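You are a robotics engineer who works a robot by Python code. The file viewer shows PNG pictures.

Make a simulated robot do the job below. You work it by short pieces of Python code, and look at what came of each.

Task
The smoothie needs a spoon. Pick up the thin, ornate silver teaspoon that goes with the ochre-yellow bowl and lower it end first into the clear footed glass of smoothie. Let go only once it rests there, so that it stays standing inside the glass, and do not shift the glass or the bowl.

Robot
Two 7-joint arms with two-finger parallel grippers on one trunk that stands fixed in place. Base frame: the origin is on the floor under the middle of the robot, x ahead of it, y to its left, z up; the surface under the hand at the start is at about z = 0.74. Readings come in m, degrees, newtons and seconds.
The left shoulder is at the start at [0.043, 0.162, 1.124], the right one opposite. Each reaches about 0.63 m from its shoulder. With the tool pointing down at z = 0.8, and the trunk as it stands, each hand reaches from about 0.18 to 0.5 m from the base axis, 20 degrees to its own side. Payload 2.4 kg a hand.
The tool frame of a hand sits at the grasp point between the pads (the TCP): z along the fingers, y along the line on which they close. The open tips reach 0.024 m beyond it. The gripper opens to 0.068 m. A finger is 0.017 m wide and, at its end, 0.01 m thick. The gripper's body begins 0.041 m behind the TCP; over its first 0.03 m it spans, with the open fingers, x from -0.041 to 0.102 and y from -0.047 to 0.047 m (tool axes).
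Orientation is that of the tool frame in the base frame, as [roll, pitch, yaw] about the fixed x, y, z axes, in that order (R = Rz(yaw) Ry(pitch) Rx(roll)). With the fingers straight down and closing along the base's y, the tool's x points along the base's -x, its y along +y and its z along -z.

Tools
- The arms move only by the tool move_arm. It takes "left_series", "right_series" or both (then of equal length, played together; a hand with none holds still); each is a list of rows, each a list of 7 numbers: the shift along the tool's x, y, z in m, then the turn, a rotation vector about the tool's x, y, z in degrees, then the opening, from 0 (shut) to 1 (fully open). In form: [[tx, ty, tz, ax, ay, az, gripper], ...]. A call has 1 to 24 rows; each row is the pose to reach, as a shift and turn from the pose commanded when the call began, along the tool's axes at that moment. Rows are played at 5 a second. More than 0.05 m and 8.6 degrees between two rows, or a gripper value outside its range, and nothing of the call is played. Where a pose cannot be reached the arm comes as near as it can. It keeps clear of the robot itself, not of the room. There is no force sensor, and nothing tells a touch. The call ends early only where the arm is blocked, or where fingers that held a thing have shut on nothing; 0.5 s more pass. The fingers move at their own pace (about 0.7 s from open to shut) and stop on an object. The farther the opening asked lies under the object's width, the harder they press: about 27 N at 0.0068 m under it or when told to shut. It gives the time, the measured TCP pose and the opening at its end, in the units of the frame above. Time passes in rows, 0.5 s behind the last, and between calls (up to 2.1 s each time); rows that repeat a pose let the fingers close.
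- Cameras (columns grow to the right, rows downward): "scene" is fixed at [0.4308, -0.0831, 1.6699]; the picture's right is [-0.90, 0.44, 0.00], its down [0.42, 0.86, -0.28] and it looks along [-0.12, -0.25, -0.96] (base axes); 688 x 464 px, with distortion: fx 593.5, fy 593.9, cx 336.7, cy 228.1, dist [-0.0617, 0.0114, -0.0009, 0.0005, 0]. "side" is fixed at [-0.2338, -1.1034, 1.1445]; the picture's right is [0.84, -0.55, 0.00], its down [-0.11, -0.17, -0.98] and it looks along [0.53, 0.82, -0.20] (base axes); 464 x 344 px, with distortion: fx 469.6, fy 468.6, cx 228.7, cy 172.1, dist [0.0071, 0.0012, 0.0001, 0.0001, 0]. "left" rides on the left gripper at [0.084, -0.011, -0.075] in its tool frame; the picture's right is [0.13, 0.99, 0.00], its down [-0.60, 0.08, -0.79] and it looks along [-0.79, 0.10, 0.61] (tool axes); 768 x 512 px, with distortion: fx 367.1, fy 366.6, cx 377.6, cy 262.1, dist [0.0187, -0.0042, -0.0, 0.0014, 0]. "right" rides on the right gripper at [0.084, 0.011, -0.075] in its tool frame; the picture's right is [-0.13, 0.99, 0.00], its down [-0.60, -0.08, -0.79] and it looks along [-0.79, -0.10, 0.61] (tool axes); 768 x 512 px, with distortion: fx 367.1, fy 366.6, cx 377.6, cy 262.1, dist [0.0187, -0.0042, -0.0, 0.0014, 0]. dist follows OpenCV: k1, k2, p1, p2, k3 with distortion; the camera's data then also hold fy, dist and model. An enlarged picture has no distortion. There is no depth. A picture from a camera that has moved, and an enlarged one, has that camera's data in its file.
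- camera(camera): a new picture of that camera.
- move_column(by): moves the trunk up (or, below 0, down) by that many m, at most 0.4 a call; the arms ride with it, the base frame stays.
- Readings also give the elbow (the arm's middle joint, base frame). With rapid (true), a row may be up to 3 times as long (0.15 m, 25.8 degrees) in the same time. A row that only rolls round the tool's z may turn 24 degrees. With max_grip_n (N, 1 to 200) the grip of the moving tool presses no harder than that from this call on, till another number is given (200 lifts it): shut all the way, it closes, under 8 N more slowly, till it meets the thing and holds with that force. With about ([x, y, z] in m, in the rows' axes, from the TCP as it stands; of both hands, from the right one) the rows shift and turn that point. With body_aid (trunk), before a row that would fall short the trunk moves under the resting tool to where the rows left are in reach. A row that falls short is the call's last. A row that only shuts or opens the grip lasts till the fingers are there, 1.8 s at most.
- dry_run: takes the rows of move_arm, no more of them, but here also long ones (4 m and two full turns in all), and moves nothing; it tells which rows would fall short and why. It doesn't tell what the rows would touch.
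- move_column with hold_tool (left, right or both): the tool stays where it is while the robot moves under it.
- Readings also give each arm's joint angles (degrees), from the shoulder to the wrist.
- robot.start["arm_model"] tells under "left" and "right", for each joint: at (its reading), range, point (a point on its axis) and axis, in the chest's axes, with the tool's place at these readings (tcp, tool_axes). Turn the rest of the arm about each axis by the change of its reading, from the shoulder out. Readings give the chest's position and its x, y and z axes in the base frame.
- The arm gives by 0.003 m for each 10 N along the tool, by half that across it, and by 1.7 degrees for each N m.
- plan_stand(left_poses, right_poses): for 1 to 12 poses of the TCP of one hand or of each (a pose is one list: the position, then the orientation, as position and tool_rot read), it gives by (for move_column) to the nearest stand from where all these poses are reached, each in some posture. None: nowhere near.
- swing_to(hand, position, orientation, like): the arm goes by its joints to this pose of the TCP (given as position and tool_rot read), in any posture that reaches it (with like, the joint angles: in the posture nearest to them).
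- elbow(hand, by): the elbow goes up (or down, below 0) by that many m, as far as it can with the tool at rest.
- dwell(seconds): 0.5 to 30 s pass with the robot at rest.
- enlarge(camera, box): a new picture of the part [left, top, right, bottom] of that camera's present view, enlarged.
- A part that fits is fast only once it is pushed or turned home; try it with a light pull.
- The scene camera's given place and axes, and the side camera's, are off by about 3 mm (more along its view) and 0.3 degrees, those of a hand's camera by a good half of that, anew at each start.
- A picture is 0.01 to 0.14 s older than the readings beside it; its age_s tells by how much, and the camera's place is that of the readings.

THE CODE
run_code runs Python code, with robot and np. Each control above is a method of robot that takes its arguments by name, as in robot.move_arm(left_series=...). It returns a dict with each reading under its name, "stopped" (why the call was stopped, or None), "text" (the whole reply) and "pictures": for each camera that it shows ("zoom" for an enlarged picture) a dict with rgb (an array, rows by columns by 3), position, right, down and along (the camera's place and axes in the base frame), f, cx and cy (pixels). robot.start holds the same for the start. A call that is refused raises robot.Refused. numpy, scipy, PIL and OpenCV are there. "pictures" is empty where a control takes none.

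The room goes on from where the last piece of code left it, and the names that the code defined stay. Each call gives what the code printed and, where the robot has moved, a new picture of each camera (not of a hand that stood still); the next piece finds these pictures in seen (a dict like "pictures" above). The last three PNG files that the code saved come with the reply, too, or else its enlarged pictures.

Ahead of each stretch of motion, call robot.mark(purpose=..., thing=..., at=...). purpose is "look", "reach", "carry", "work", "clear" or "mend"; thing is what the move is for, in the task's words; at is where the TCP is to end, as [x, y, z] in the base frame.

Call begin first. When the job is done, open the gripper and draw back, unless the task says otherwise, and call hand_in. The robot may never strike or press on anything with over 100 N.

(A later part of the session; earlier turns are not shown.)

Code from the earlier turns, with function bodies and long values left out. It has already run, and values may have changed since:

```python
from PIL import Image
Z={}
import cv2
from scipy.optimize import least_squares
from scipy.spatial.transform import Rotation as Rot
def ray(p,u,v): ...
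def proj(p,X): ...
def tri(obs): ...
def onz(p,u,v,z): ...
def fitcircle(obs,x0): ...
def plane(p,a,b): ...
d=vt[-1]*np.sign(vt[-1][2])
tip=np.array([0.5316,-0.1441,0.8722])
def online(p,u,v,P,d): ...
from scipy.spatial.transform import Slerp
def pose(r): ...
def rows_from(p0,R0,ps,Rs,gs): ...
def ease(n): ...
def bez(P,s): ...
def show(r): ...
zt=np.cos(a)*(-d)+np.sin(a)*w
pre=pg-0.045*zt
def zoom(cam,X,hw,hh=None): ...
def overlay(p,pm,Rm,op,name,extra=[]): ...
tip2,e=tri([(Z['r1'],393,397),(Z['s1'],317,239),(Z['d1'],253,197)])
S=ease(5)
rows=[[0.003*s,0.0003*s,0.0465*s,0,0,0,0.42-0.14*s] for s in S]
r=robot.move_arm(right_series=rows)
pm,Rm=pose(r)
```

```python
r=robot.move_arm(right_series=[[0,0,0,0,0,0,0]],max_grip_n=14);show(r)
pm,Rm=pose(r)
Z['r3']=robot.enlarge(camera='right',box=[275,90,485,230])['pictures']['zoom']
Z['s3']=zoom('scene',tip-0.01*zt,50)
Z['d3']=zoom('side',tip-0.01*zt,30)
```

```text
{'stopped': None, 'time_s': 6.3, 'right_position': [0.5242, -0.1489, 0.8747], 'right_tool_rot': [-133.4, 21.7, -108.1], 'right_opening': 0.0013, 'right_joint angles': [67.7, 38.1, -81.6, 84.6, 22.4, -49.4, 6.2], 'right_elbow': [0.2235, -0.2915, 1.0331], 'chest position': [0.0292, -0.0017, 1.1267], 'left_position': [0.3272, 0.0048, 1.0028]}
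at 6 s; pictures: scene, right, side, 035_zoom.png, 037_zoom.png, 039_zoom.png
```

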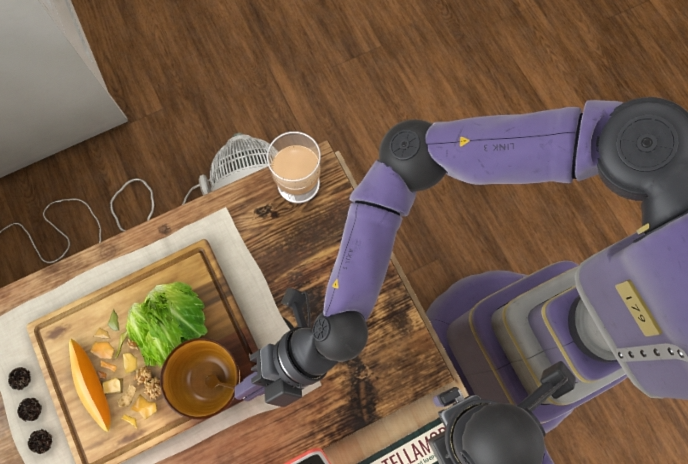

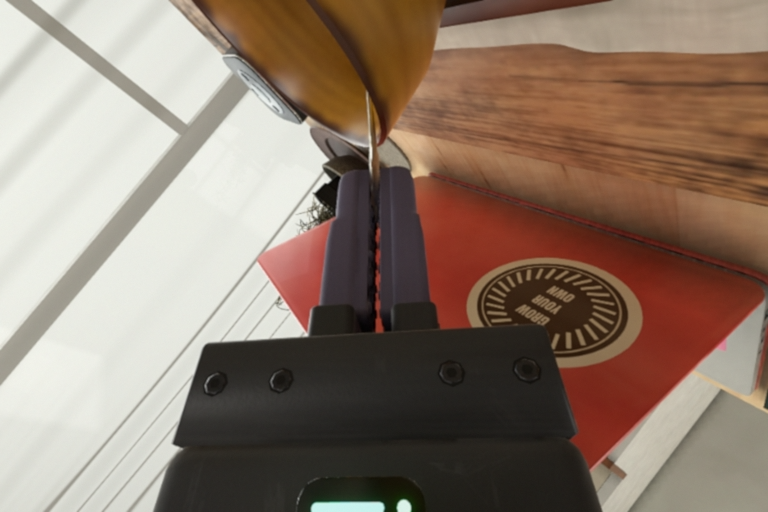

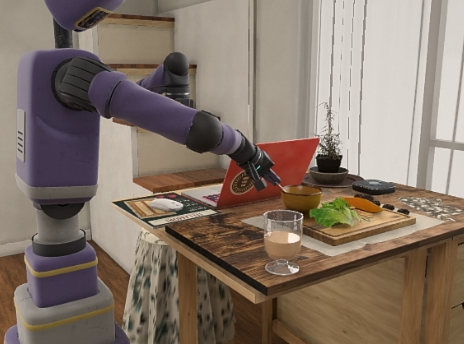

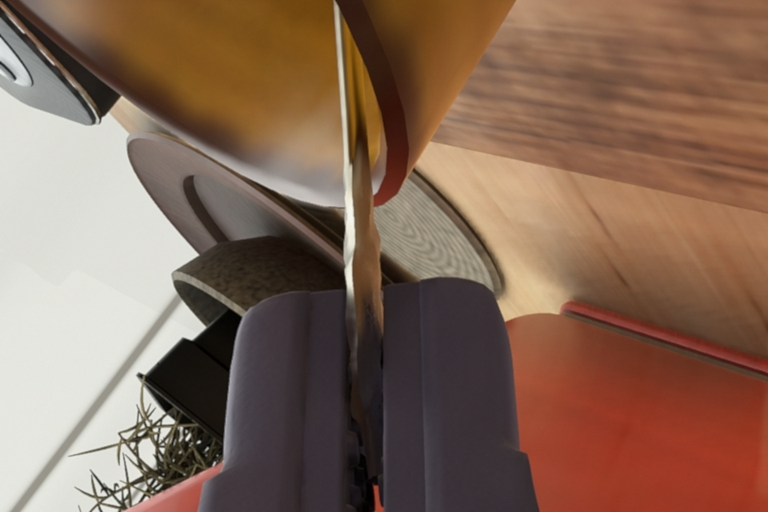

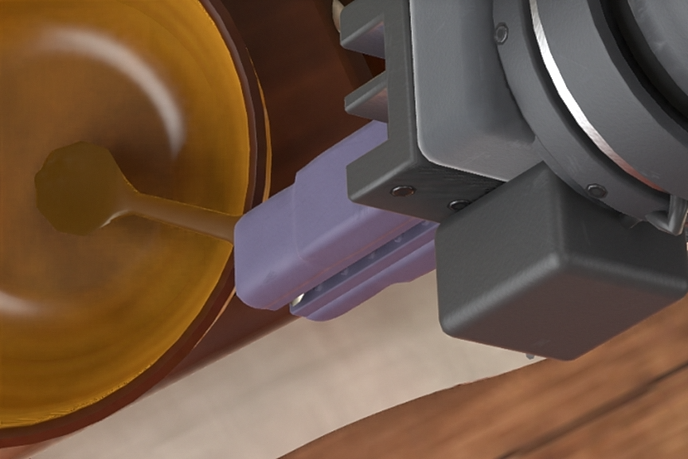

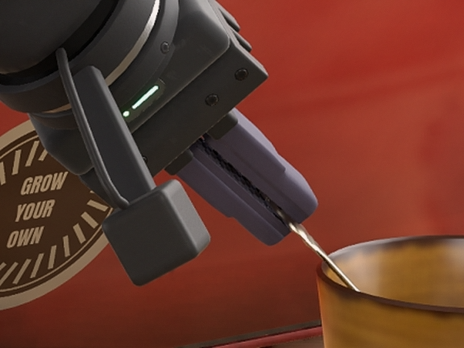

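```python
sd=np.array([0.5,-0.03,0.866]);sd/=np.linalg.norm(sd)
Et=np.array([-0.004,0,0.0065])+0.108*sd
def Rplace(head,lean):
    R=Rot.from_matrix(np.stack([[-0.866,0,-0.5],[0,1,0],[0.5,0,-0.866]],1))
    return Rot.from_euler('z',head,degrees=True)*Rot.from_euler('x',-lean,degrees=True)*R
Rp=Rplace(8,9);print(Rp.apply(sd),Rp.as_euler('xyz',degrees=True),np.degrees((Rm.inv()*Rp).magnitude()))
Eh=np.array([0.339,-0.422,0.897])
ph=Eh-Rp.apply(Et)
S=ease(20)
sl=Slerp([0,1],Rot.concatenate([Rm,Rp]))
ps=[bez([pm,pm+[-0.005,0.003,0.085],pm+[-0.01,-0.01,0.17],ph+[0.04,0.06,0.045],ph],s) for s in S]
def ss(s,a,b):
    t=np.clip((s-a)/(b-a),0,1);return 3*t*t-2*t**3
Rs=[sl(ss(s,0.1,1)) for s in S]
for p,R in zip(ps,Rs):
    E=p+R.apply(Et);print(p,E,round(np.hypot(E[0]-0.587,E[1]+0.191),3),round(np.hypot(E[0]-0.339,E[1]+0.417),3))
rows=rows_from(pm,Rm,ps,Rs,[0]*20)
print(robot.dry_run(right_series=rows+rows_from(pm,Rm,[ph-[0,0,0.12]],[Rp],[0]))['text'])
Z['d_g3']=robot.enlarge(camera='side',box=[259,238,307,274])['pictures']['zoom']
im=cv2.resize(Z['d_g3']['rgb'],None,fx=2,fy=2,interpolation=cv2.INTER_CUBIC)
im=np.clip((im.astype(float)-40)*1.7,0,255).astype(np.uint8)
Image.fromarray(im).save('g.png')
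```

```text
[ 0.0259 -0.1842 -0.9826] [-169.6358   29.5943 -166.839 ] 53.6691868343261
[ 0.5236 -0.1486  0.8844] [ 0.588  -0.1927  0.8043] 0.002 0.335
[ 0.5228 -0.1487  0.8964] [ 0.5871 -0.1928  0.8163] 0.002 0.334
[ 0.5215 -0.1494  0.9102] [ 0.5858 -0.1935  0.83  ] 0.003 0.333
[ 0.5194 -0.1512  0.9253] [ 0.5832 -0.1953  0.8448] 0.006 0.33
[ 0.5161 -0.1548  0.9413] [ 0.5784 -0.1991  0.8597] 0.012 0.324
[ 0.5111 -0.1608  0.9575] [ 0.5709 -0.2051  0.874 ] 0.021 0.314
[ 0.5041 -0.1697  0.9733] [ 0.5603 -0.2138  0.8873] 0.035 0.3
[ 0.4946 -0.1819  0.988 ] [ 0.5463 -0.2254  0.8989] 0.053 0.282
[ 0.4827 -0.1974  1.0012] [ 0.529  -0.2399  0.9087] 0.076 0.26
[ 0.4683 -0.2161  1.0122] [ 0.5089 -0.2569  0.9163] 0.102 0.233
[ 0.452  -0.2376  1.0208] [ 0.4866 -0.2759  0.9216] 0.131 0.204
[ 0.4342 -0.261   1.0268] [ 0.4631 -0.2963  0.9247] 0.163 0.173
[ 0.4157 -0.2853  1.0302] [ 0.4395 -0.3173  0.9257] 0.194 0.142
[ 0.3975 -0.3094  1.031 ] [ 0.4168 -0.3381  0.9247] 0.225 0.111
[ 0.3804 -0.3322  1.0297] [ 0.3961 -0.3579  0.922 ] 0.254 0.082
[ 0.3651 -0.3528  1.0265] [ 0.3782 -0.376   0.9179] 0.279 0.057
[ 0.3522 -0.3703  1.0221] [ 0.3635 -0.3917  0.9129] 0.3 0.035
[ 0.342  -0.3844  1.0169] [ 0.3522 -0.4046  0.9074] 0.317 0.018
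[ 0.3345 -0.395   1.0116] [ 0.3442 -0.4147  0.9019] 0.33 0.006
[ 0.3295 -0.4025  1.0067] [ 0.339 -0.422  0.897] 0.339 0.005
every row is in reach
at 6 s; pictures: scene, side, g.png
```

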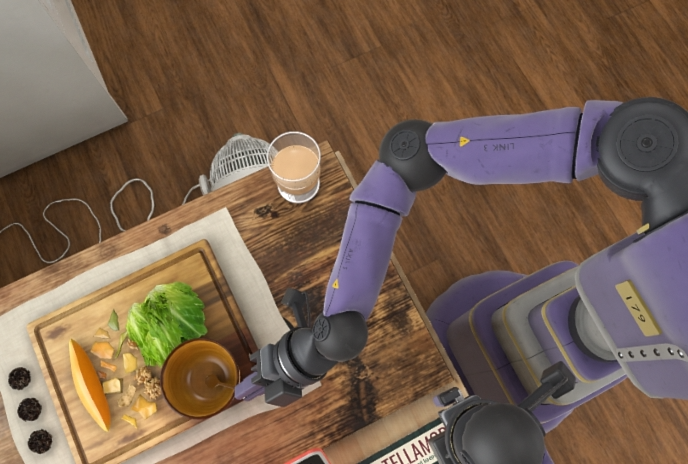

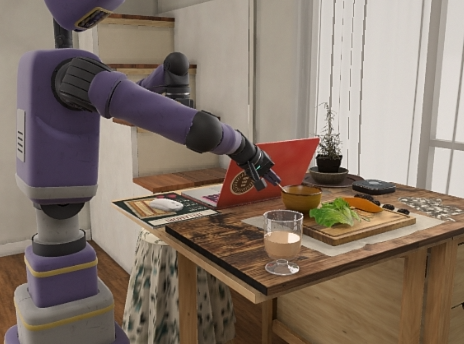

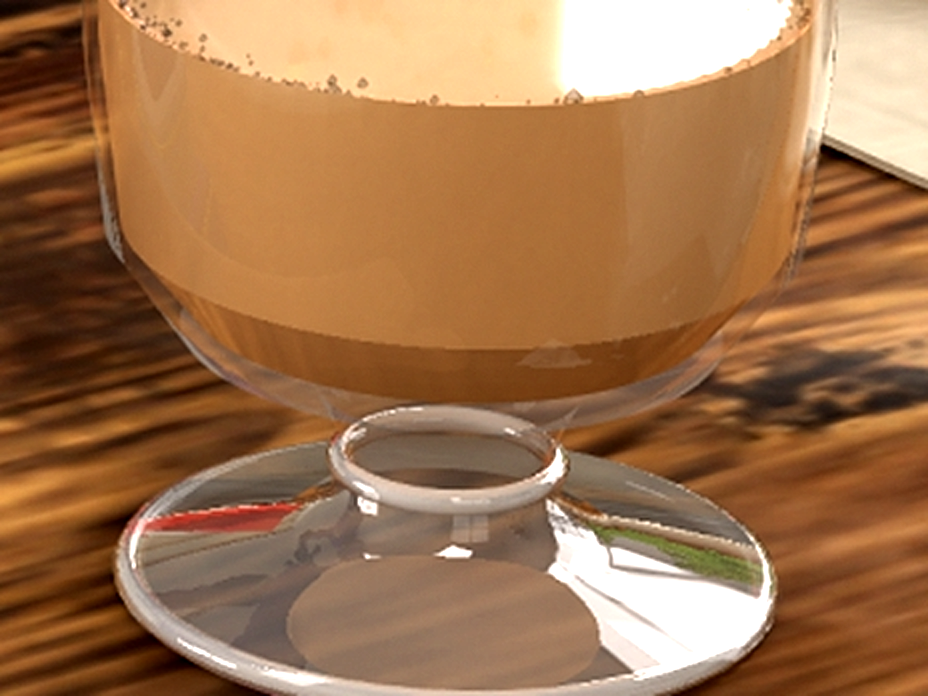

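```python
robot.mark(purpose='carry',thing='silver teaspoon',at=list(map(float,ph-[0,0,0.11])))
r=robot.move_arm(right_series=rows);show(r)
pm,Rm=pose(r)
Z['r4']=robot.enlarge(camera='right',box=[220,0,520,200])['pictures']['zoom']
Z['s4']=zoom('scene',pm+Rm.apply(Et*0.7),60)
Z['d4']=zoom('side',pm+Rm.apply(Et*0.7),55)
for k in ['r4','s4','d4']: print(k,proj(Z[k],pm+Rm.apply([Et,[0,0,0.022]])))
```

```text
{'stopped': None, 'time_s': 10.7, 'right_position': [0.3269, -0.4033, 1.0067], 'right_tool_rot': [-169.4, 29.7, -166.7], 'right_opening': 0.0018, 'right_joint angles': [79.2, 103.2, -70.4, 112.4, 84.4, -62.2, 1.9], 'right_elbow': [0.0194, -0.4018, 1.1426], 'chest position': [0.0277, -0.0027, 1.1252], 'left_position': [0.3271, 0.0047, 1.0029]}
r4 [[ 332.5393 -168.2032]
 [ 399.1193  464.1086]]
s4 [[338.2349 273.098 ]
 [336.2992 175.9517]]
d4 [[247.7278 248.0314]
 [229.3436  47.6808]]
at 11 s; pictures: scene, right, side, 045_zoom.png, 047_zoom.png, 049_zoom.png
```

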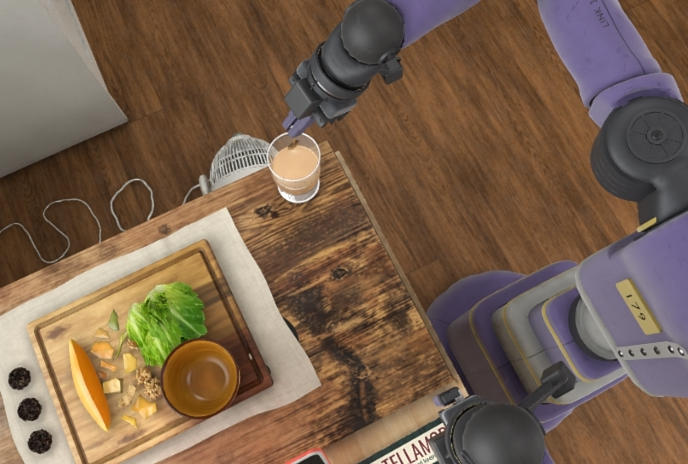

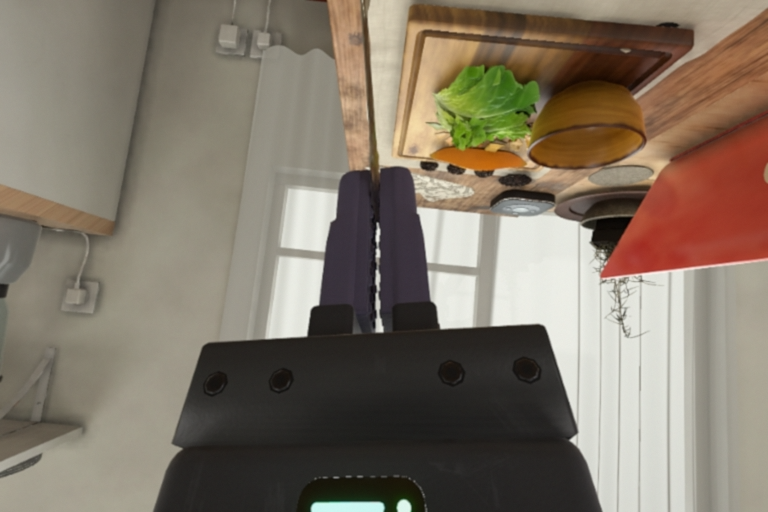

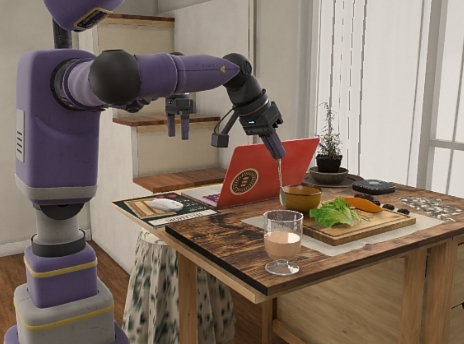

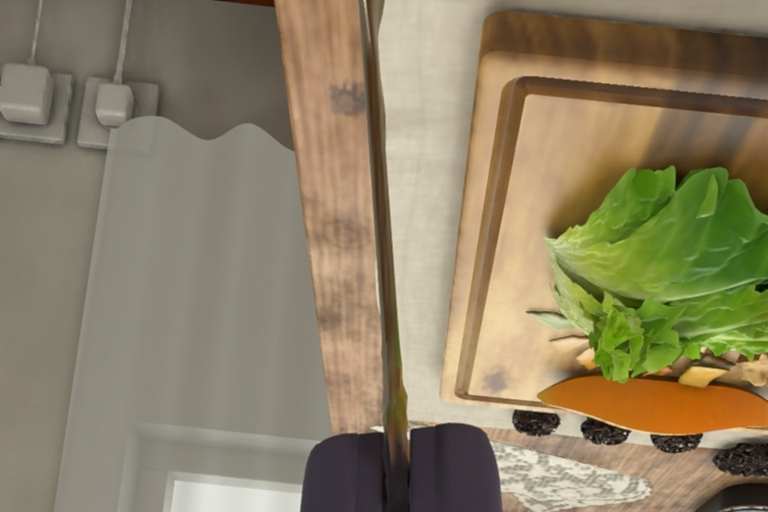

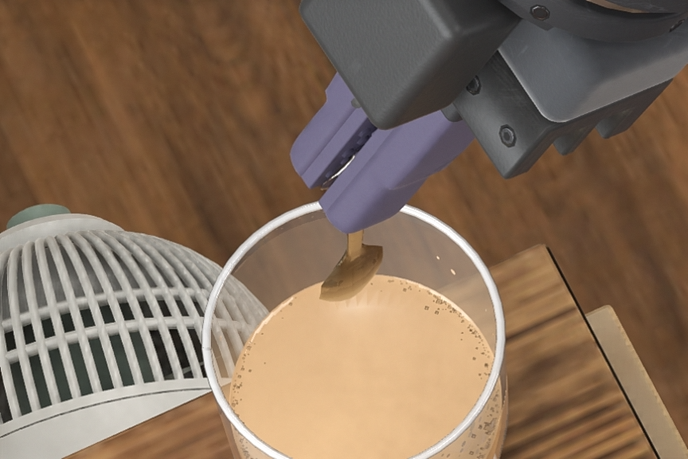

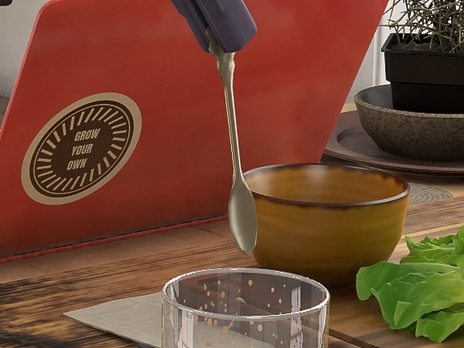

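```python
Z['d5']=robot.enlarge(camera='side',box=[252,180,316,228])['pictures']['zoom']
Z['s5']=robot.enlarge(camera='scene',box=[264,120,324,160])['pictures']['zoom']
print(tri([(Z['d4'],248,255),(Z['s4'],345,289)]))
# glass profile in side view, axis as seen by that camera
gd=Z['d_g3']
def ring(pts,z0,r0,cen=(0.3400,-0.4182)):
    def res(q):
        th=np.linspace(0,2*np.pi,4000)
        uv=proj(gd,np.stack([cen[0]+q[1]*np.cos(th),cen[1]+q[1]*np.sin(th),q[0]+0*th],1))
        return [np.linalg.norm(uv-np.array(p)/2,axis=1).min() for p in pts]
    s=least_squares(res,[z0,r0],x_scale=0.001,diff_step=3e-4);return s.x,s.fun
print('band',ring([(160,275),(260,322),(460,349),(660,330),(760,290)],0.797,0.033))
print('bottom',ring([(215,340),(300,380),(460,403),(620,388),(705,345)],0.79,0.027))
print('stem ring',ring([(336,455),(563,462),(450,502),(450,412)],0.777,0.012))
im=cv2.resize(gd['rgb'],None,fx=2,fy=2,interpolation=cv2.INTER_CUBIC)
im=np.clip((im.astype(float)-40)*1.7,0,255).astype(np.uint8)
th=np.linspace(0,2*np.pi,60)
for z,rr,c in [(0.789,0.026,(0,255,0)),(0.786,0.018,(0,255,255)),(0.783,0.010,(255,0,255))]:
    uv=proj(gd,np.stack([0.34+rr*np.cos(th),-0.4182+rr*np.sin(th),z+0*th],1))*2
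    for q in uv: cv2.circle(im,tuple(np.int32(q).tolist()),1,c,-1)
Image.fromarray(im).save('g.png');Image.fromarray(Z['d5']['rgb']).save('d5.png');Image.fromarray(Z['s5']['rgb']).save('s5.png')
```

```text
(array([ 0.3373, -0.421 ,  0.893 ]), [1.1, 1.1])
band (array([0.803 , 0.0345]), array([0.6496, 0.8744, 0.4645, 0.9727, 0.3403]))
bottom (array([0.7946, 0.0275]), array([0.748 , 0.1209, 0.102 , 0.3688, 0.3961]))
stem ring (array([0.7776, 0.0118]), array([2.3055, 1.7876, 0.6772, 0.455 ]))
at 11 s; pictures: g.png, d5.png, s5.png
```

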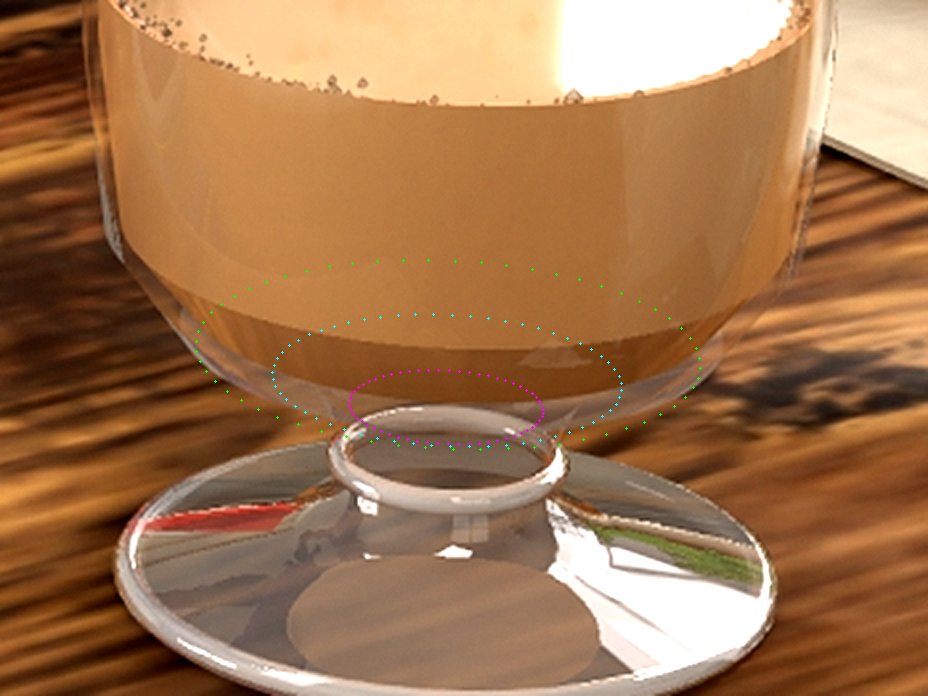

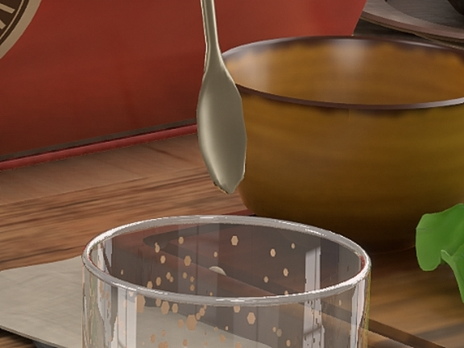

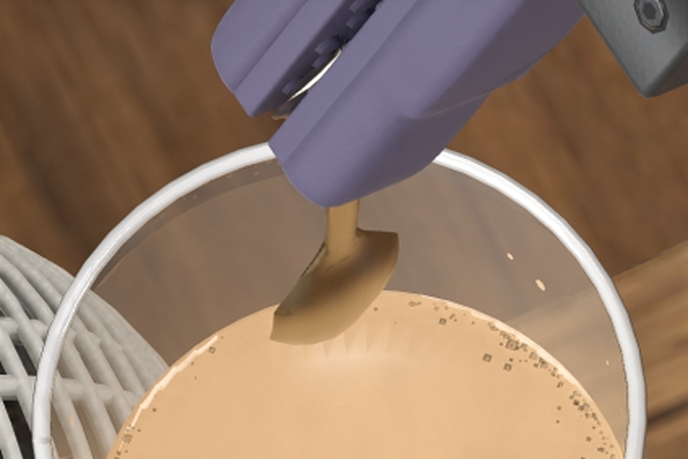

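```python
E=np.array([0.3373,-0.421,0.893]);Et=Rm.inv().apply(E-pm);print(Et)
ref=robot.enlarge(camera='right',box=[235,0,520,190])['pictures']['zoom']
R2=Rplace(8,12);E2=np.array([0.3385,-0.4185,0.7965])
S=ease(10);sl=Slerp([0,1],Rot.concatenate([Rm,R2]))
Rs=[sl(s) for s in S];ps=[E+(E2-E)*s-R.apply(Et) for s,R in zip(S,Rs)]
print(ps[-1])
robot.mark(purpose='carry',thing='silver teaspoon',at=list(map(float,ps[-1]-[0,0,0.004])))
r=robot.move_arm(right_series=rows_from(pm,Rm,ps,Rs,[0]*10));show(r)
pm,Rm=pose(r);print('end',pm+Rm.apply(Et))
H=[]
def look():
    a=robot.enlarge(camera='right',box=[235,0,520,190])['pictures']['zoom']
    b=robot.enlarge(camera='side',box=[240,183,320,243])['pictures']['zoom']
    c=robot.enlarge(camera='scene',box=[245,125,350,195])['pictures']['zoom']
    H.append((a,b,c,pm,Rm))
look()
```

```text
[ 0.0511 -0.0006  0.1036]
[ 0.3276 -0.3953  0.9092]
{'stopped': None, 'time_s': 13.2, 'right_position': [0.3282, -0.3934, 0.9097], 'right_tool_rot': [-166.4, 29.5, -165.0], 'right_opening': 0.0018, 'right_joint angles': [68.4, 99.4, -84.3, 113.7, 63.9, -41.5, 16.7], 'right_elbow': [0.0312, -0.3998, 1.1301], 'chest position': [0.0278, -0.0027, 1.1252], 'left_position': [0.3271, 0.0047, 1.0028]}
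end [ 0.3396 -0.4162  0.797 ]
at 13 s; pictures: scene, right, side, 055_zoom.png, 056_zoom.png, 057_zoom.png
```

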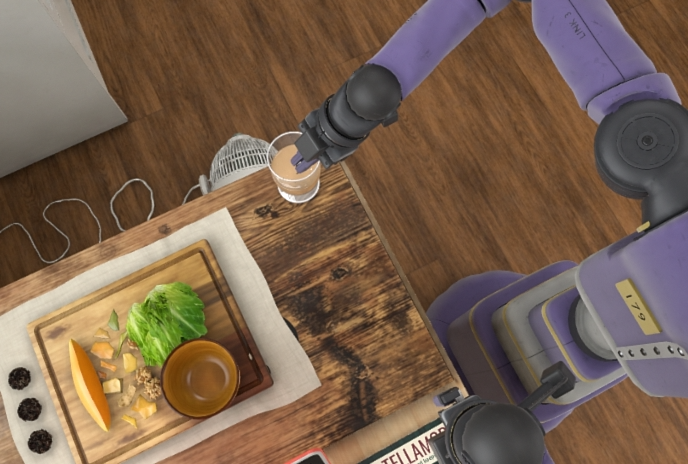

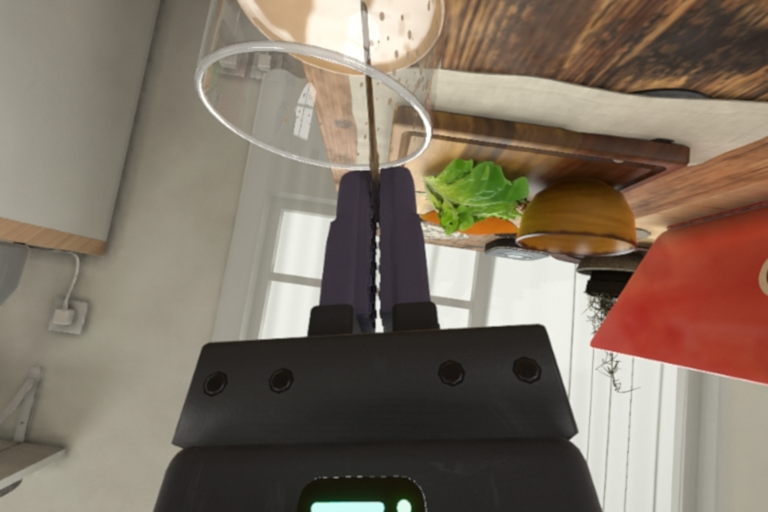

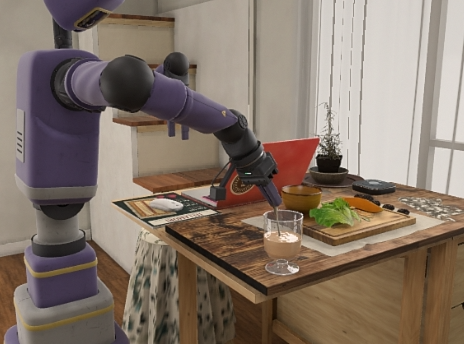

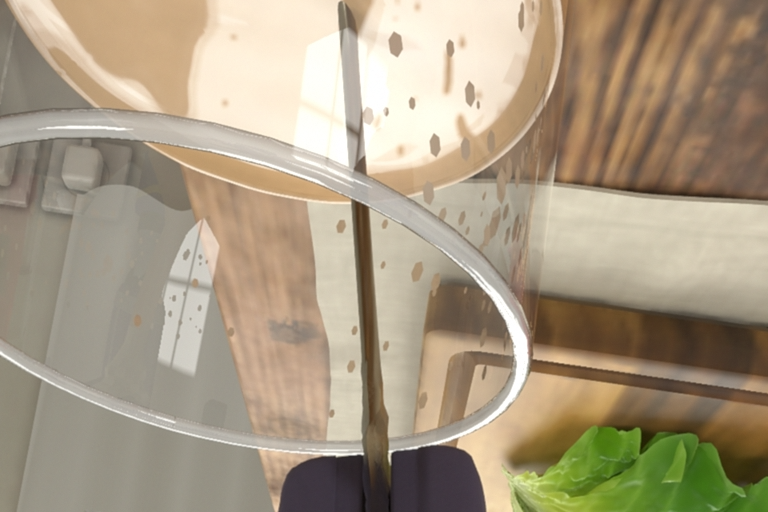

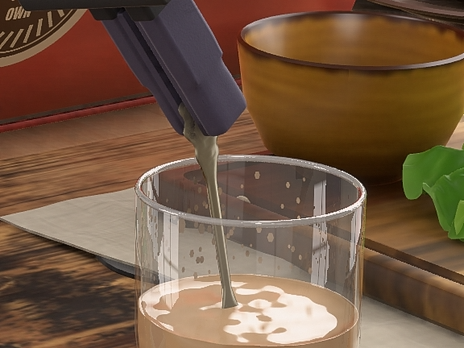

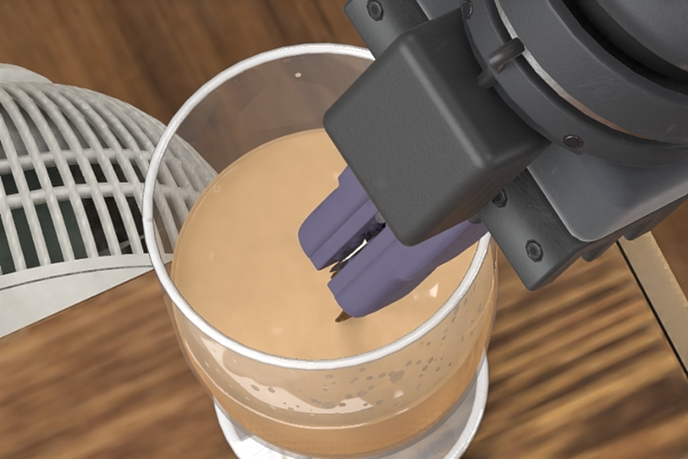

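```python
def strip():
    ims=[ref['rgb']]+[h[0]['rgb'] for h in H]
    out=[]
    for im in ims:
        c=cv2.resize(im[:,310:420],None,fx=2,fy=2,interpolation=cv2.INTER_CUBIC).copy()
        for v in range(20,500,40):
            u=346+(v-20)*(377-346)/(430-20)
            cv2.circle(c,(int((u-310)*2),v*2),2,(255,0,0),-1)
        out.append(c)
    Image.fromarray(np.hstack(out)).save('strip.png')
strip()
```

```text
at 13 s; pictures: strip.png
```

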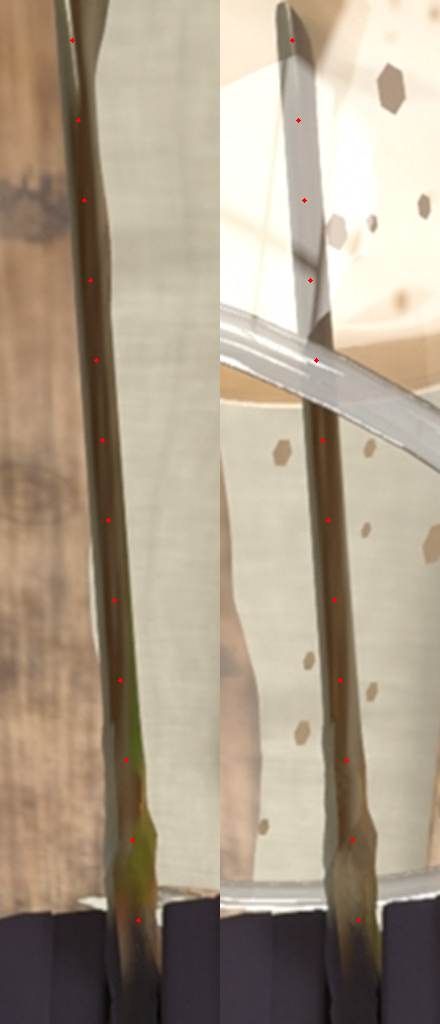

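```python
def step(dv,n=2):
    global r,pm,Rm
    t=Rm.inv().apply(dv)
    r=robot.move_arm(right_series=[[*map(float,t*(i+1)/n),0,0,0,0] for i in range(n)]);show(r)
    pm,Rm=pose(r);print('end',pm+Rm.apply(Et));look();strip()
    Image.fromarray(H[-1][0]['rgb']).save('a.png');Image.fromarray(np.hstack([H[-2][1]['rgb'],H[-1][1]['rgb']])).save('b.png')
step([0,-0.001,-0.0035])
```

```text
{'stopped': None, 'time_s': 13.9, 'right_position': [0.329, -0.394, 0.9077], 'right_tool_rot': [-166.1, 29.9, -164.9], 'right_opening': 0.0018, 'right_joint angles': [68.1, 99.1, -84.5, 113.0, 63.7, -40.6, 16.6], 'right_elbow': [0.0362, -0.4032, 1.1315], 'chest position': [0.0265, -0.0015, 1.1243], 'left_position': [0.3268, 0.0066, 1.0022]}
end [ 0.3412 -0.4171  0.7951]
at 14 s; pictures: scene, side, strip.png, a.png, b.png
```

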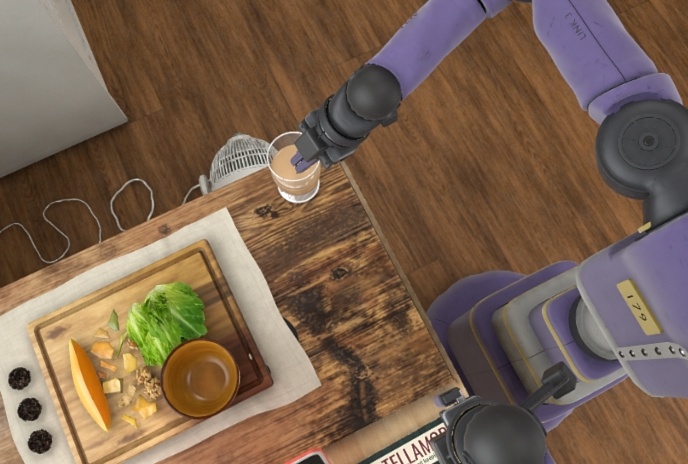

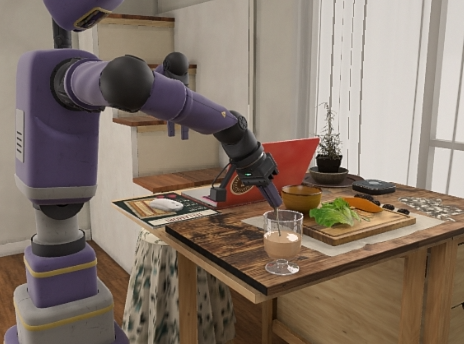

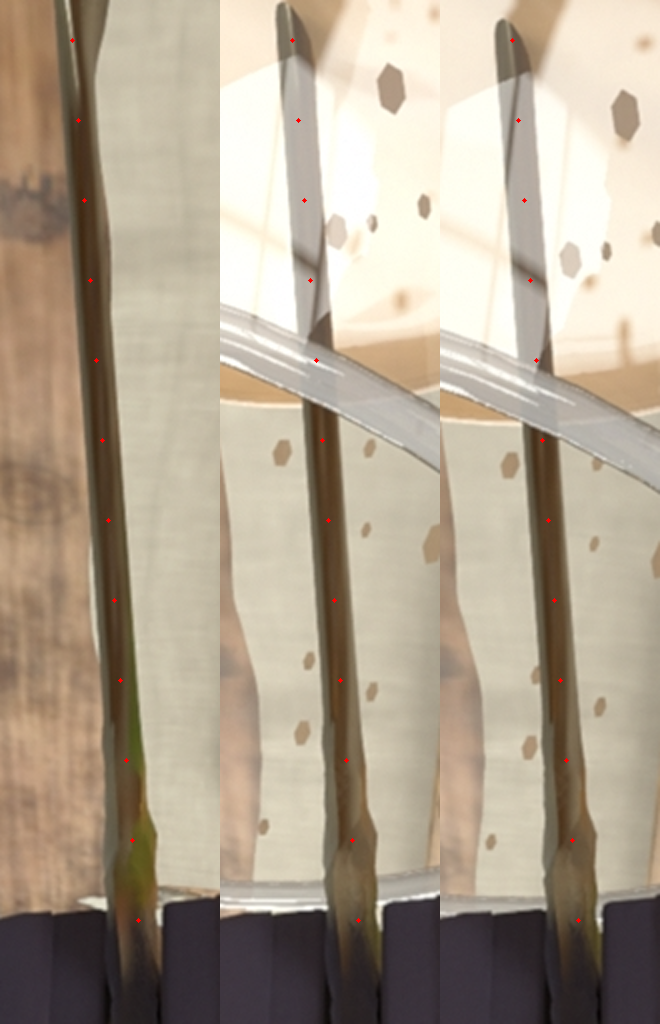

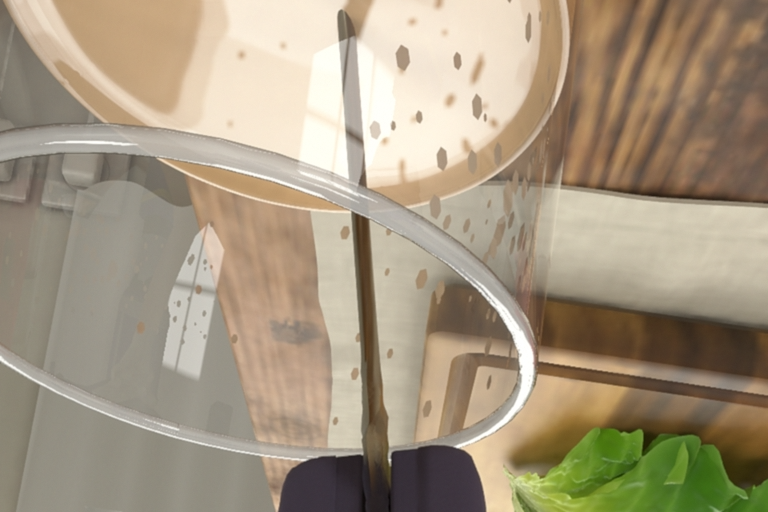

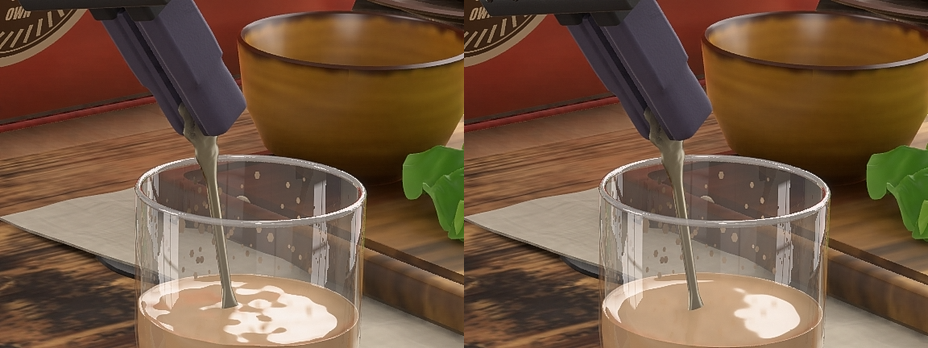

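```python
def edges(im,v0,v1):
    g=im.astype(float).mean(2);prof=[]
    xs=np.arange(-22,22,0.1)
    for v in range(v0,v1):
        u=346+(v-20)*(377-346)/(430-20)
        prof.append(np.interp(u+xs,np.arange(g.shape[1]),g[v]))
    p=np.mean(prof,0);from scipy.ndimage import gaussian_filter1d as gf
    dp=gf(p,6,order=1);L=(xs<-5);Rr=xs>4
    return round(xs[L][dp[L].argmin()],1),round(xs[Rr][dp[Rr].argmax()],1)
def report():
    for im in [ref['rgb']]+[h[0]['rgb'] for h in H]:
        print([tuple(map(float,edges(im,a,b))) for a,b in [(20,34),(50,90),(100,140),(225,260),(290,330),(370,400)]])
report()
# actual hand motion in the side view
def shift(a,b,box):
    x0,y0,x1,y1=box
    A=cv2.resize(a,None,fx=4,fy=4,interpolation=cv2.INTER_CUBIC);B=cv2.resize(b,None,fx=4,fy=4,interpolation=cv2.INTER_CUBIC)
    m=cv2.matchTemplate(B,A[4*y0:4*y1,4*x0:4*x1],cv2.TM_CCOEFF_NORMED);_,s,_,l=cv2.minMaxLoc(m);return l[0]/4-x0,l[1]/4-y0,round(s,2)
print('fingers',shift(H[-2][1]['rgb'],H[-1][1]['rgb'],(150,40,255,140)),'fan',shift(H[-2][1]['rgb'],H[-1][1]['rgb'],(180,120,225,158)),'rim',shift(H[-2][1]['rgb'],H[-1][1]['rgb'],(280,150,375,230)),'mm/px',0.94/H[-1][1]['f']*1000)
print('bg',shift(H[-2][0]['rgb'],H[-1][0]['rgb'],(540,420,740,500)))
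print(r['text'])
```

```text
[(-8.1, 12.5), (-8.0, 9.0), (-8.1, 10.8), (-9.2, 8.3), (-9.8, 8.0), (-12.0, 8.5)]
[(-8.0, 9.5), (-8.0, 9.1), (-8.3, 8.8), (-9.3, 8.1), (-9.8, 8.0), (-12.1, 8.6)]
[(-9.1, 16.5), (-9.0, 8.1), (-9.3, 7.9), (-9.9, 7.4), (-10.2, 7.5), (-12.4, 8.3)]
fingers (1.25, 4.0, 0.94) fan (2.0, 4.25, 0.9) rim (0.0, 0.0, 1.0) mm/px 0.3455501231481822
bg (2.0, 1.5, 0.99)
time_s: 13.9
left_position: [0.3268, 0.0066, 1.0022]
left_tool_rot: [180.0, -0.1, -180.0]
left_opening: 0.0682
left_joint angles: [81.4, 15.5, -63.0, 104.4, 81.6, -115.4, 83.7]
left_elbow: [0.2716, 0.2048, 1.0785]
right_position: [0.329, -0.394, 0.9077]
right_tool_rot: [-166.1, 29.9, -164.9]
right_opening: 0.0018
right_joint angles: [68.1, 99.1, -84.5, 113.0, 63.7, -40.6, 16.6]
right_elbow: [0.0362, -0.4032, 1.1315]
right joints allow a turn about the tool's z of: [150.0, -190.0]
trunk travel left (down, up): [-0.338, 0.511]
chest position: [0.0265, -0.0015, 1.1243]
chest axes: [[0.9954, 0.0001, -0.0958], [0.0, 1.0, 0.0012], [0.0958, -0.0012, 0.9954]]
at 14 s; pictures: none, as the robot has not moved
```

```python
Z['r6']=robot.enlarge(camera='right',box=[175,0,460,190])['pictures']['zoom']
im=Z['r6']['rgb'].copy();th=np.linspace(0,2*np.pi,72)
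for q in proj(Z['r6'],np.stack([0.3388+0.0379*np.cos(th),-0.4172+0.0379*np.sin(th),0.8735+0*th],1)): cv2.circle(im,tuple(np.int32(q).tolist()),1,(255,0,0),-1)
Image.fromarray(im).save('a.png')
```

```text
at 14 s; pictures: a.png
```

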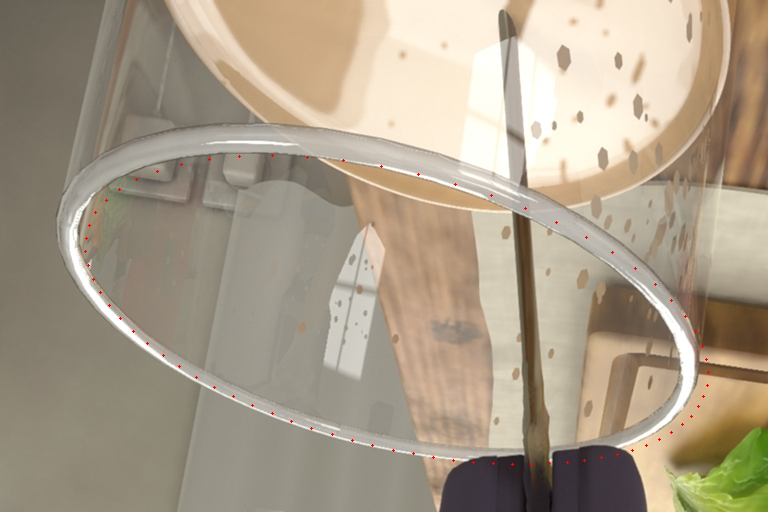

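```python
pts=[(68,225),(130,160),(270,138),(420,162),(560,210),(660,290),(689,365),(660,415),(590,445),(400,443),(250,398),(120,322)]
p=Z['r6']
def res(q):
    th=np.linspace(0,2*np.pi,6000)
    uv=proj(p,np.stack([q[0]+0.0379*np.cos(th),q[1]+0.0379*np.sin(th),q[2]+0*th],1));out=[]
    for pt in pts:
        i=np.linalg.norm(uv-pt,axis=1).argmin();t=uv[(i+1)%5999]-uv[i-1 if i else -2];t/=np.linalg.norm(t);out.append((pt-uv[i])@[t[1],-t[0]])
    return out
s=least_squares(res,[0.3388,-0.4172,0.8735],x_scale=0.001,diff_step=1e-4);C=s.x;print(C,np.round(s.fun,1))
# spoon centre line from the hand camera
top=np.array([-0.0035,0,0.0065]);ax=(Et-top);Ls=np.linalg.norm(ax);ax/=Ls;print('L',Ls,Rm.apply(ax))
for uv in [(510,50),(522,240),(530,340),(537,430)]:
    t,X,Y=online(p,*uv,pm+Rm.apply(top),Rm.apply(ax));print(round(t,4),Y,Rm.inv().apply(Y-pm))
Ew=pm+Rm.apply(Et)
u=np.array([-np.sin(np.radians(10)),np.cos(np.radians(10)),0]);k=np.cross([0,0,1],u)
th=np.linspace(0,2*np.pi,720);ringp=C+0.0379*np.stack([np.cos(th),np.sin(th),0*th],1)
for deg in [0,3,6,7,8,9,10,11]:
    Q=Rot.from_rotvec(k*np.radians(deg));R=Q*Rm;pp=Ew-R.apply(Et)
    loc=R.inv().apply(ringp-pp)
    ds=np.linalg.norm(np.cross(loc-top,ax),axis=1).min()
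    q=np.stack([np.maximum(abs(loc[:,0])-0.0085,0),np.maximum(abs(loc[:,1])-0.022,0),np.maximum(loc[:,2]-0.024,0)],1)
    print(deg,pp,'spoon-rim centre',round(ds*1000,1),'finger-rim centre',round(np.linalg.norm(q,axis=1).min()*1000,1))
```

```text
[ 0.3391 -0.4195  0.8718] [-1.1  3.6  0.9  0.9 -5.5 -1.5  1.8  1.7  0.6 -0.5 -0.4 -2.9]
L 0.11141798994208038 [ 0.0525 -0.2078 -0.9768]
0.0763 [ 0.3394 -0.4107  0.8297] [ 0.0339 -0.0014  0.0729]
0.0488 [ 0.338  -0.4051  0.8565] [ 0.0205 -0.0014  0.049 ]
0.0351 [ 0.3373 -0.4021  0.8699] [ 0.0138 -0.0012  0.037 ]
0.023 [ 0.3366 -0.3995  0.8817] [ 0.0079 -0.001   0.0265]
0 [ 0.329  -0.394   0.9077] spoon-rim centre 18.6 finger-rim centre 7.8
3 [ 0.328  -0.3882  0.9062] spoon-rim centre 14.3 finger-rim centre 6.9
6 [ 0.327  -0.3825  0.9045] spoon-rim centre 9.9 finger-rim centre 6.2
7 [ 0.3267 -0.3807  0.9038] spoon-rim centre 8.4 finger-rim centre 6.1
8 [ 0.3263 -0.3788  0.9031] spoon-rim centre 7.0 finger-rim centre 5.9
9 [ 0.326  -0.377   0.9024] spoon-rim centre 5.5 finger-rim centre 5.8
10 [ 0.3257 -0.3751  0.9017] spoon-rim centre 4.0 finger-rim centre 5.7
11 [ 0.3253 -0.3733  0.9009] spoon-rim centre 2.6 finger-rim centre 5.6
at 14 s; pictures: none, as the robot has not moved
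```

```python
robot.mark(purpose='carry',thing='silver teaspoon',at=[0.3257,-0.3751,0.9017])
kt=Rm.inv().apply(k);up=Rm.inv().apply([0,0,0.001])
rows=[[*map(float,up*min(1,2*s)),*map(float,kt*10*s),0] for s in ease(5)]
r=robot.move_arm(right_series=rows,about=list(map(float,Et)));show(r)
pm,Rm=pose(r);print('end',pm+Rm.apply(Et));look();report()
print('rim',shift(H[0][1]['rgb'],H[-1][1]['rgb'],(280,150,375,230)))
```

```text
{'stopped': None, 'time_s': 15.2, 'right_position': [0.3262, -0.3769, 0.9011], 'right_tool_rot': [-154.8, 28.3, -159.6], 'right_opening': 0.0018, 'right_joint angles': [66.7, 97.1, -86.8, 122.0, 39.8, -48.9, 34.9], 'right_elbow': [0.0398, -0.4024, 1.126], 'chest position': [0.0273, -0.0015, 1.1255], 'left_position': [0.3271, 0.0056, 1.003]}
end [ 0.3412 -0.419   0.7945]
[(-8.1, 12.5), (-8.0, 9.0), (-8.1, 10.8), (-9.2, 8.3), (-9.8, 8.0), (-12.0, 8.5)]
[(-8.0, 9.5), (-8.0, 9.1), (-8.3, 8.8), (-9.3, 8.1), (-9.8, 8.0), (-12.1, 8.6)]
[(-9.1, 16.5), (-9.0, 8.1), (-9.3, 7.9), (-9.9, 7.4), (-10.2, 7.5), (-12.4, 8.3)]
[(-9.1, 19.2), (-9.9, 7.1), (-10.1, 7.0), (-10.5, 7.0), (-10.8, 7.1), (-12.7, 8.0)]
rim (0.0, 0.0, 0.96)
at 15 s; pictures: scene, right, side, 066_zoom.png, 067_zoom.png, 068_zoom.png
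```

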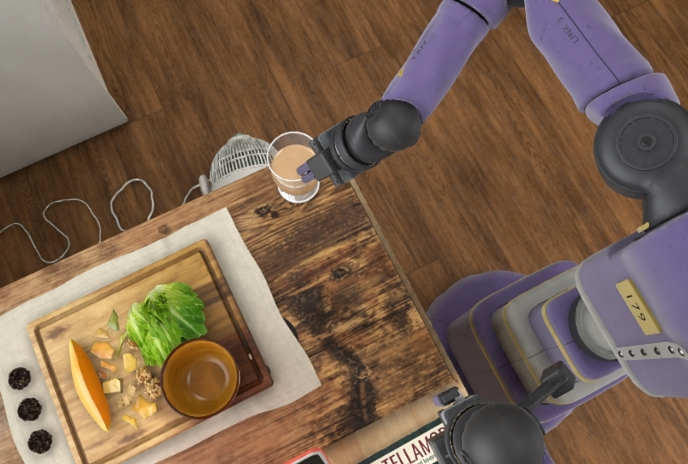

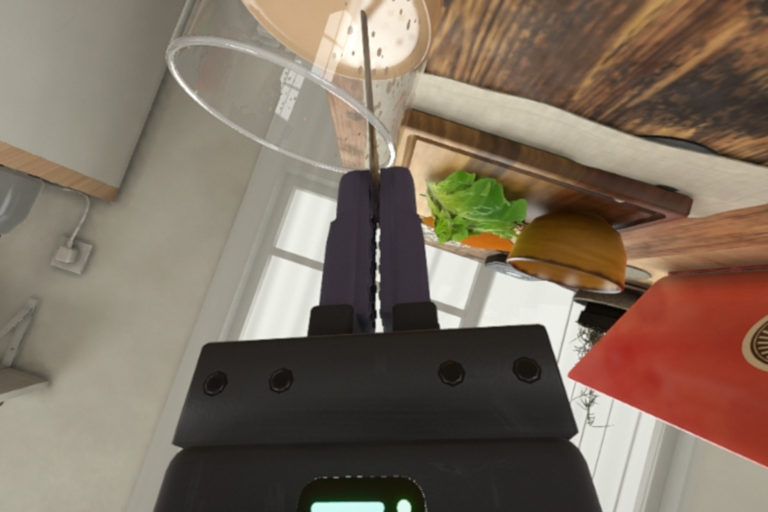

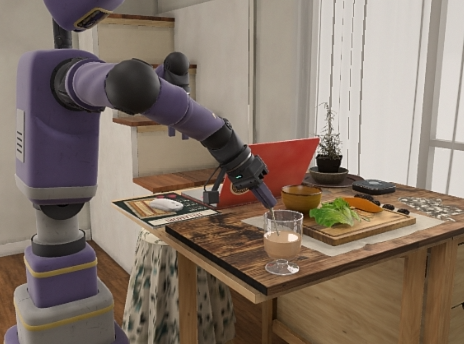

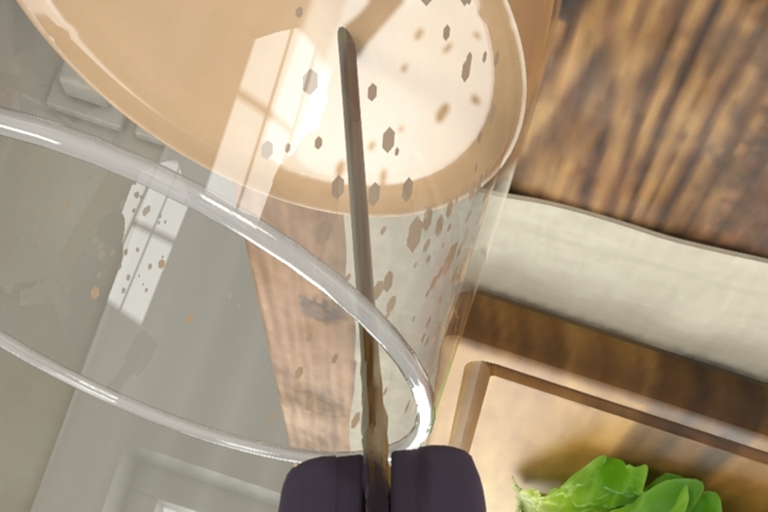

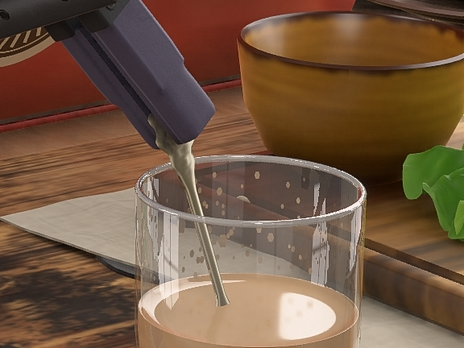

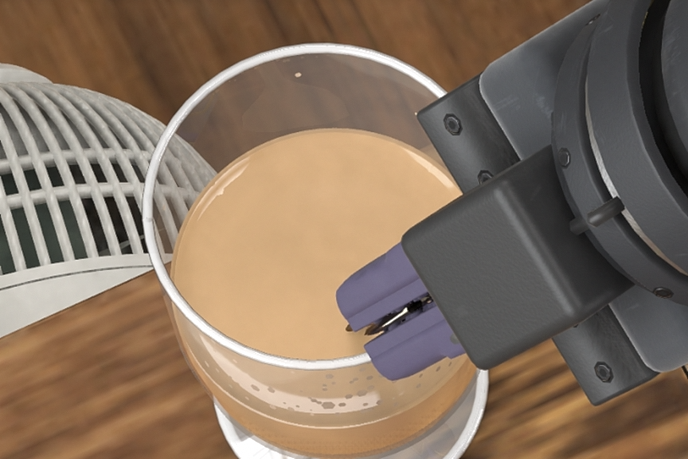

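```python
back=pm+Rm.apply([-0.025,0,-0.075])
robot.mark(purpose='clear',thing='silver teaspoon',at=list(map(float,back)))
up=Rm.inv().apply([0,0,0.0015])
rows=[[*map(float,up*s),0,0,0,g] for s,g in [(0.3,0.08),(0.6,0.16),(0.9,0.25),(1,0.36)]]
r=robot.move_arm(right_series=rows);show(r)
pm,Rm=pose(r);look()
print('rim',shift(H[0][1]['rgb'],H[-1][1]['rgb'],(280,150,375,230)))
```

```text
{'stopped': None, 'time_s': 16.8, 'right_position': [0.3267, -0.3765, 0.9022], 'right_tool_rot': [-155.1, 28.2, -159.5], 'right_opening': 0.0249, 'right_joint angles': [66.8, 97.2, -86.5, 122.1, 40.6, -49.0, 34.4], 'right_elbow': [0.0398, -0.4024, 1.126], 'chest position': [0.0274, -0.0019, 1.1255], 'left_position': [0.3271, 0.0054, 1.0029]}
rim (0.0, 0.0, 0.95)
at 17 s; pictures: scene, right, side, 071_zoom.png, 072_zoom.png, 073_zoom.png
```

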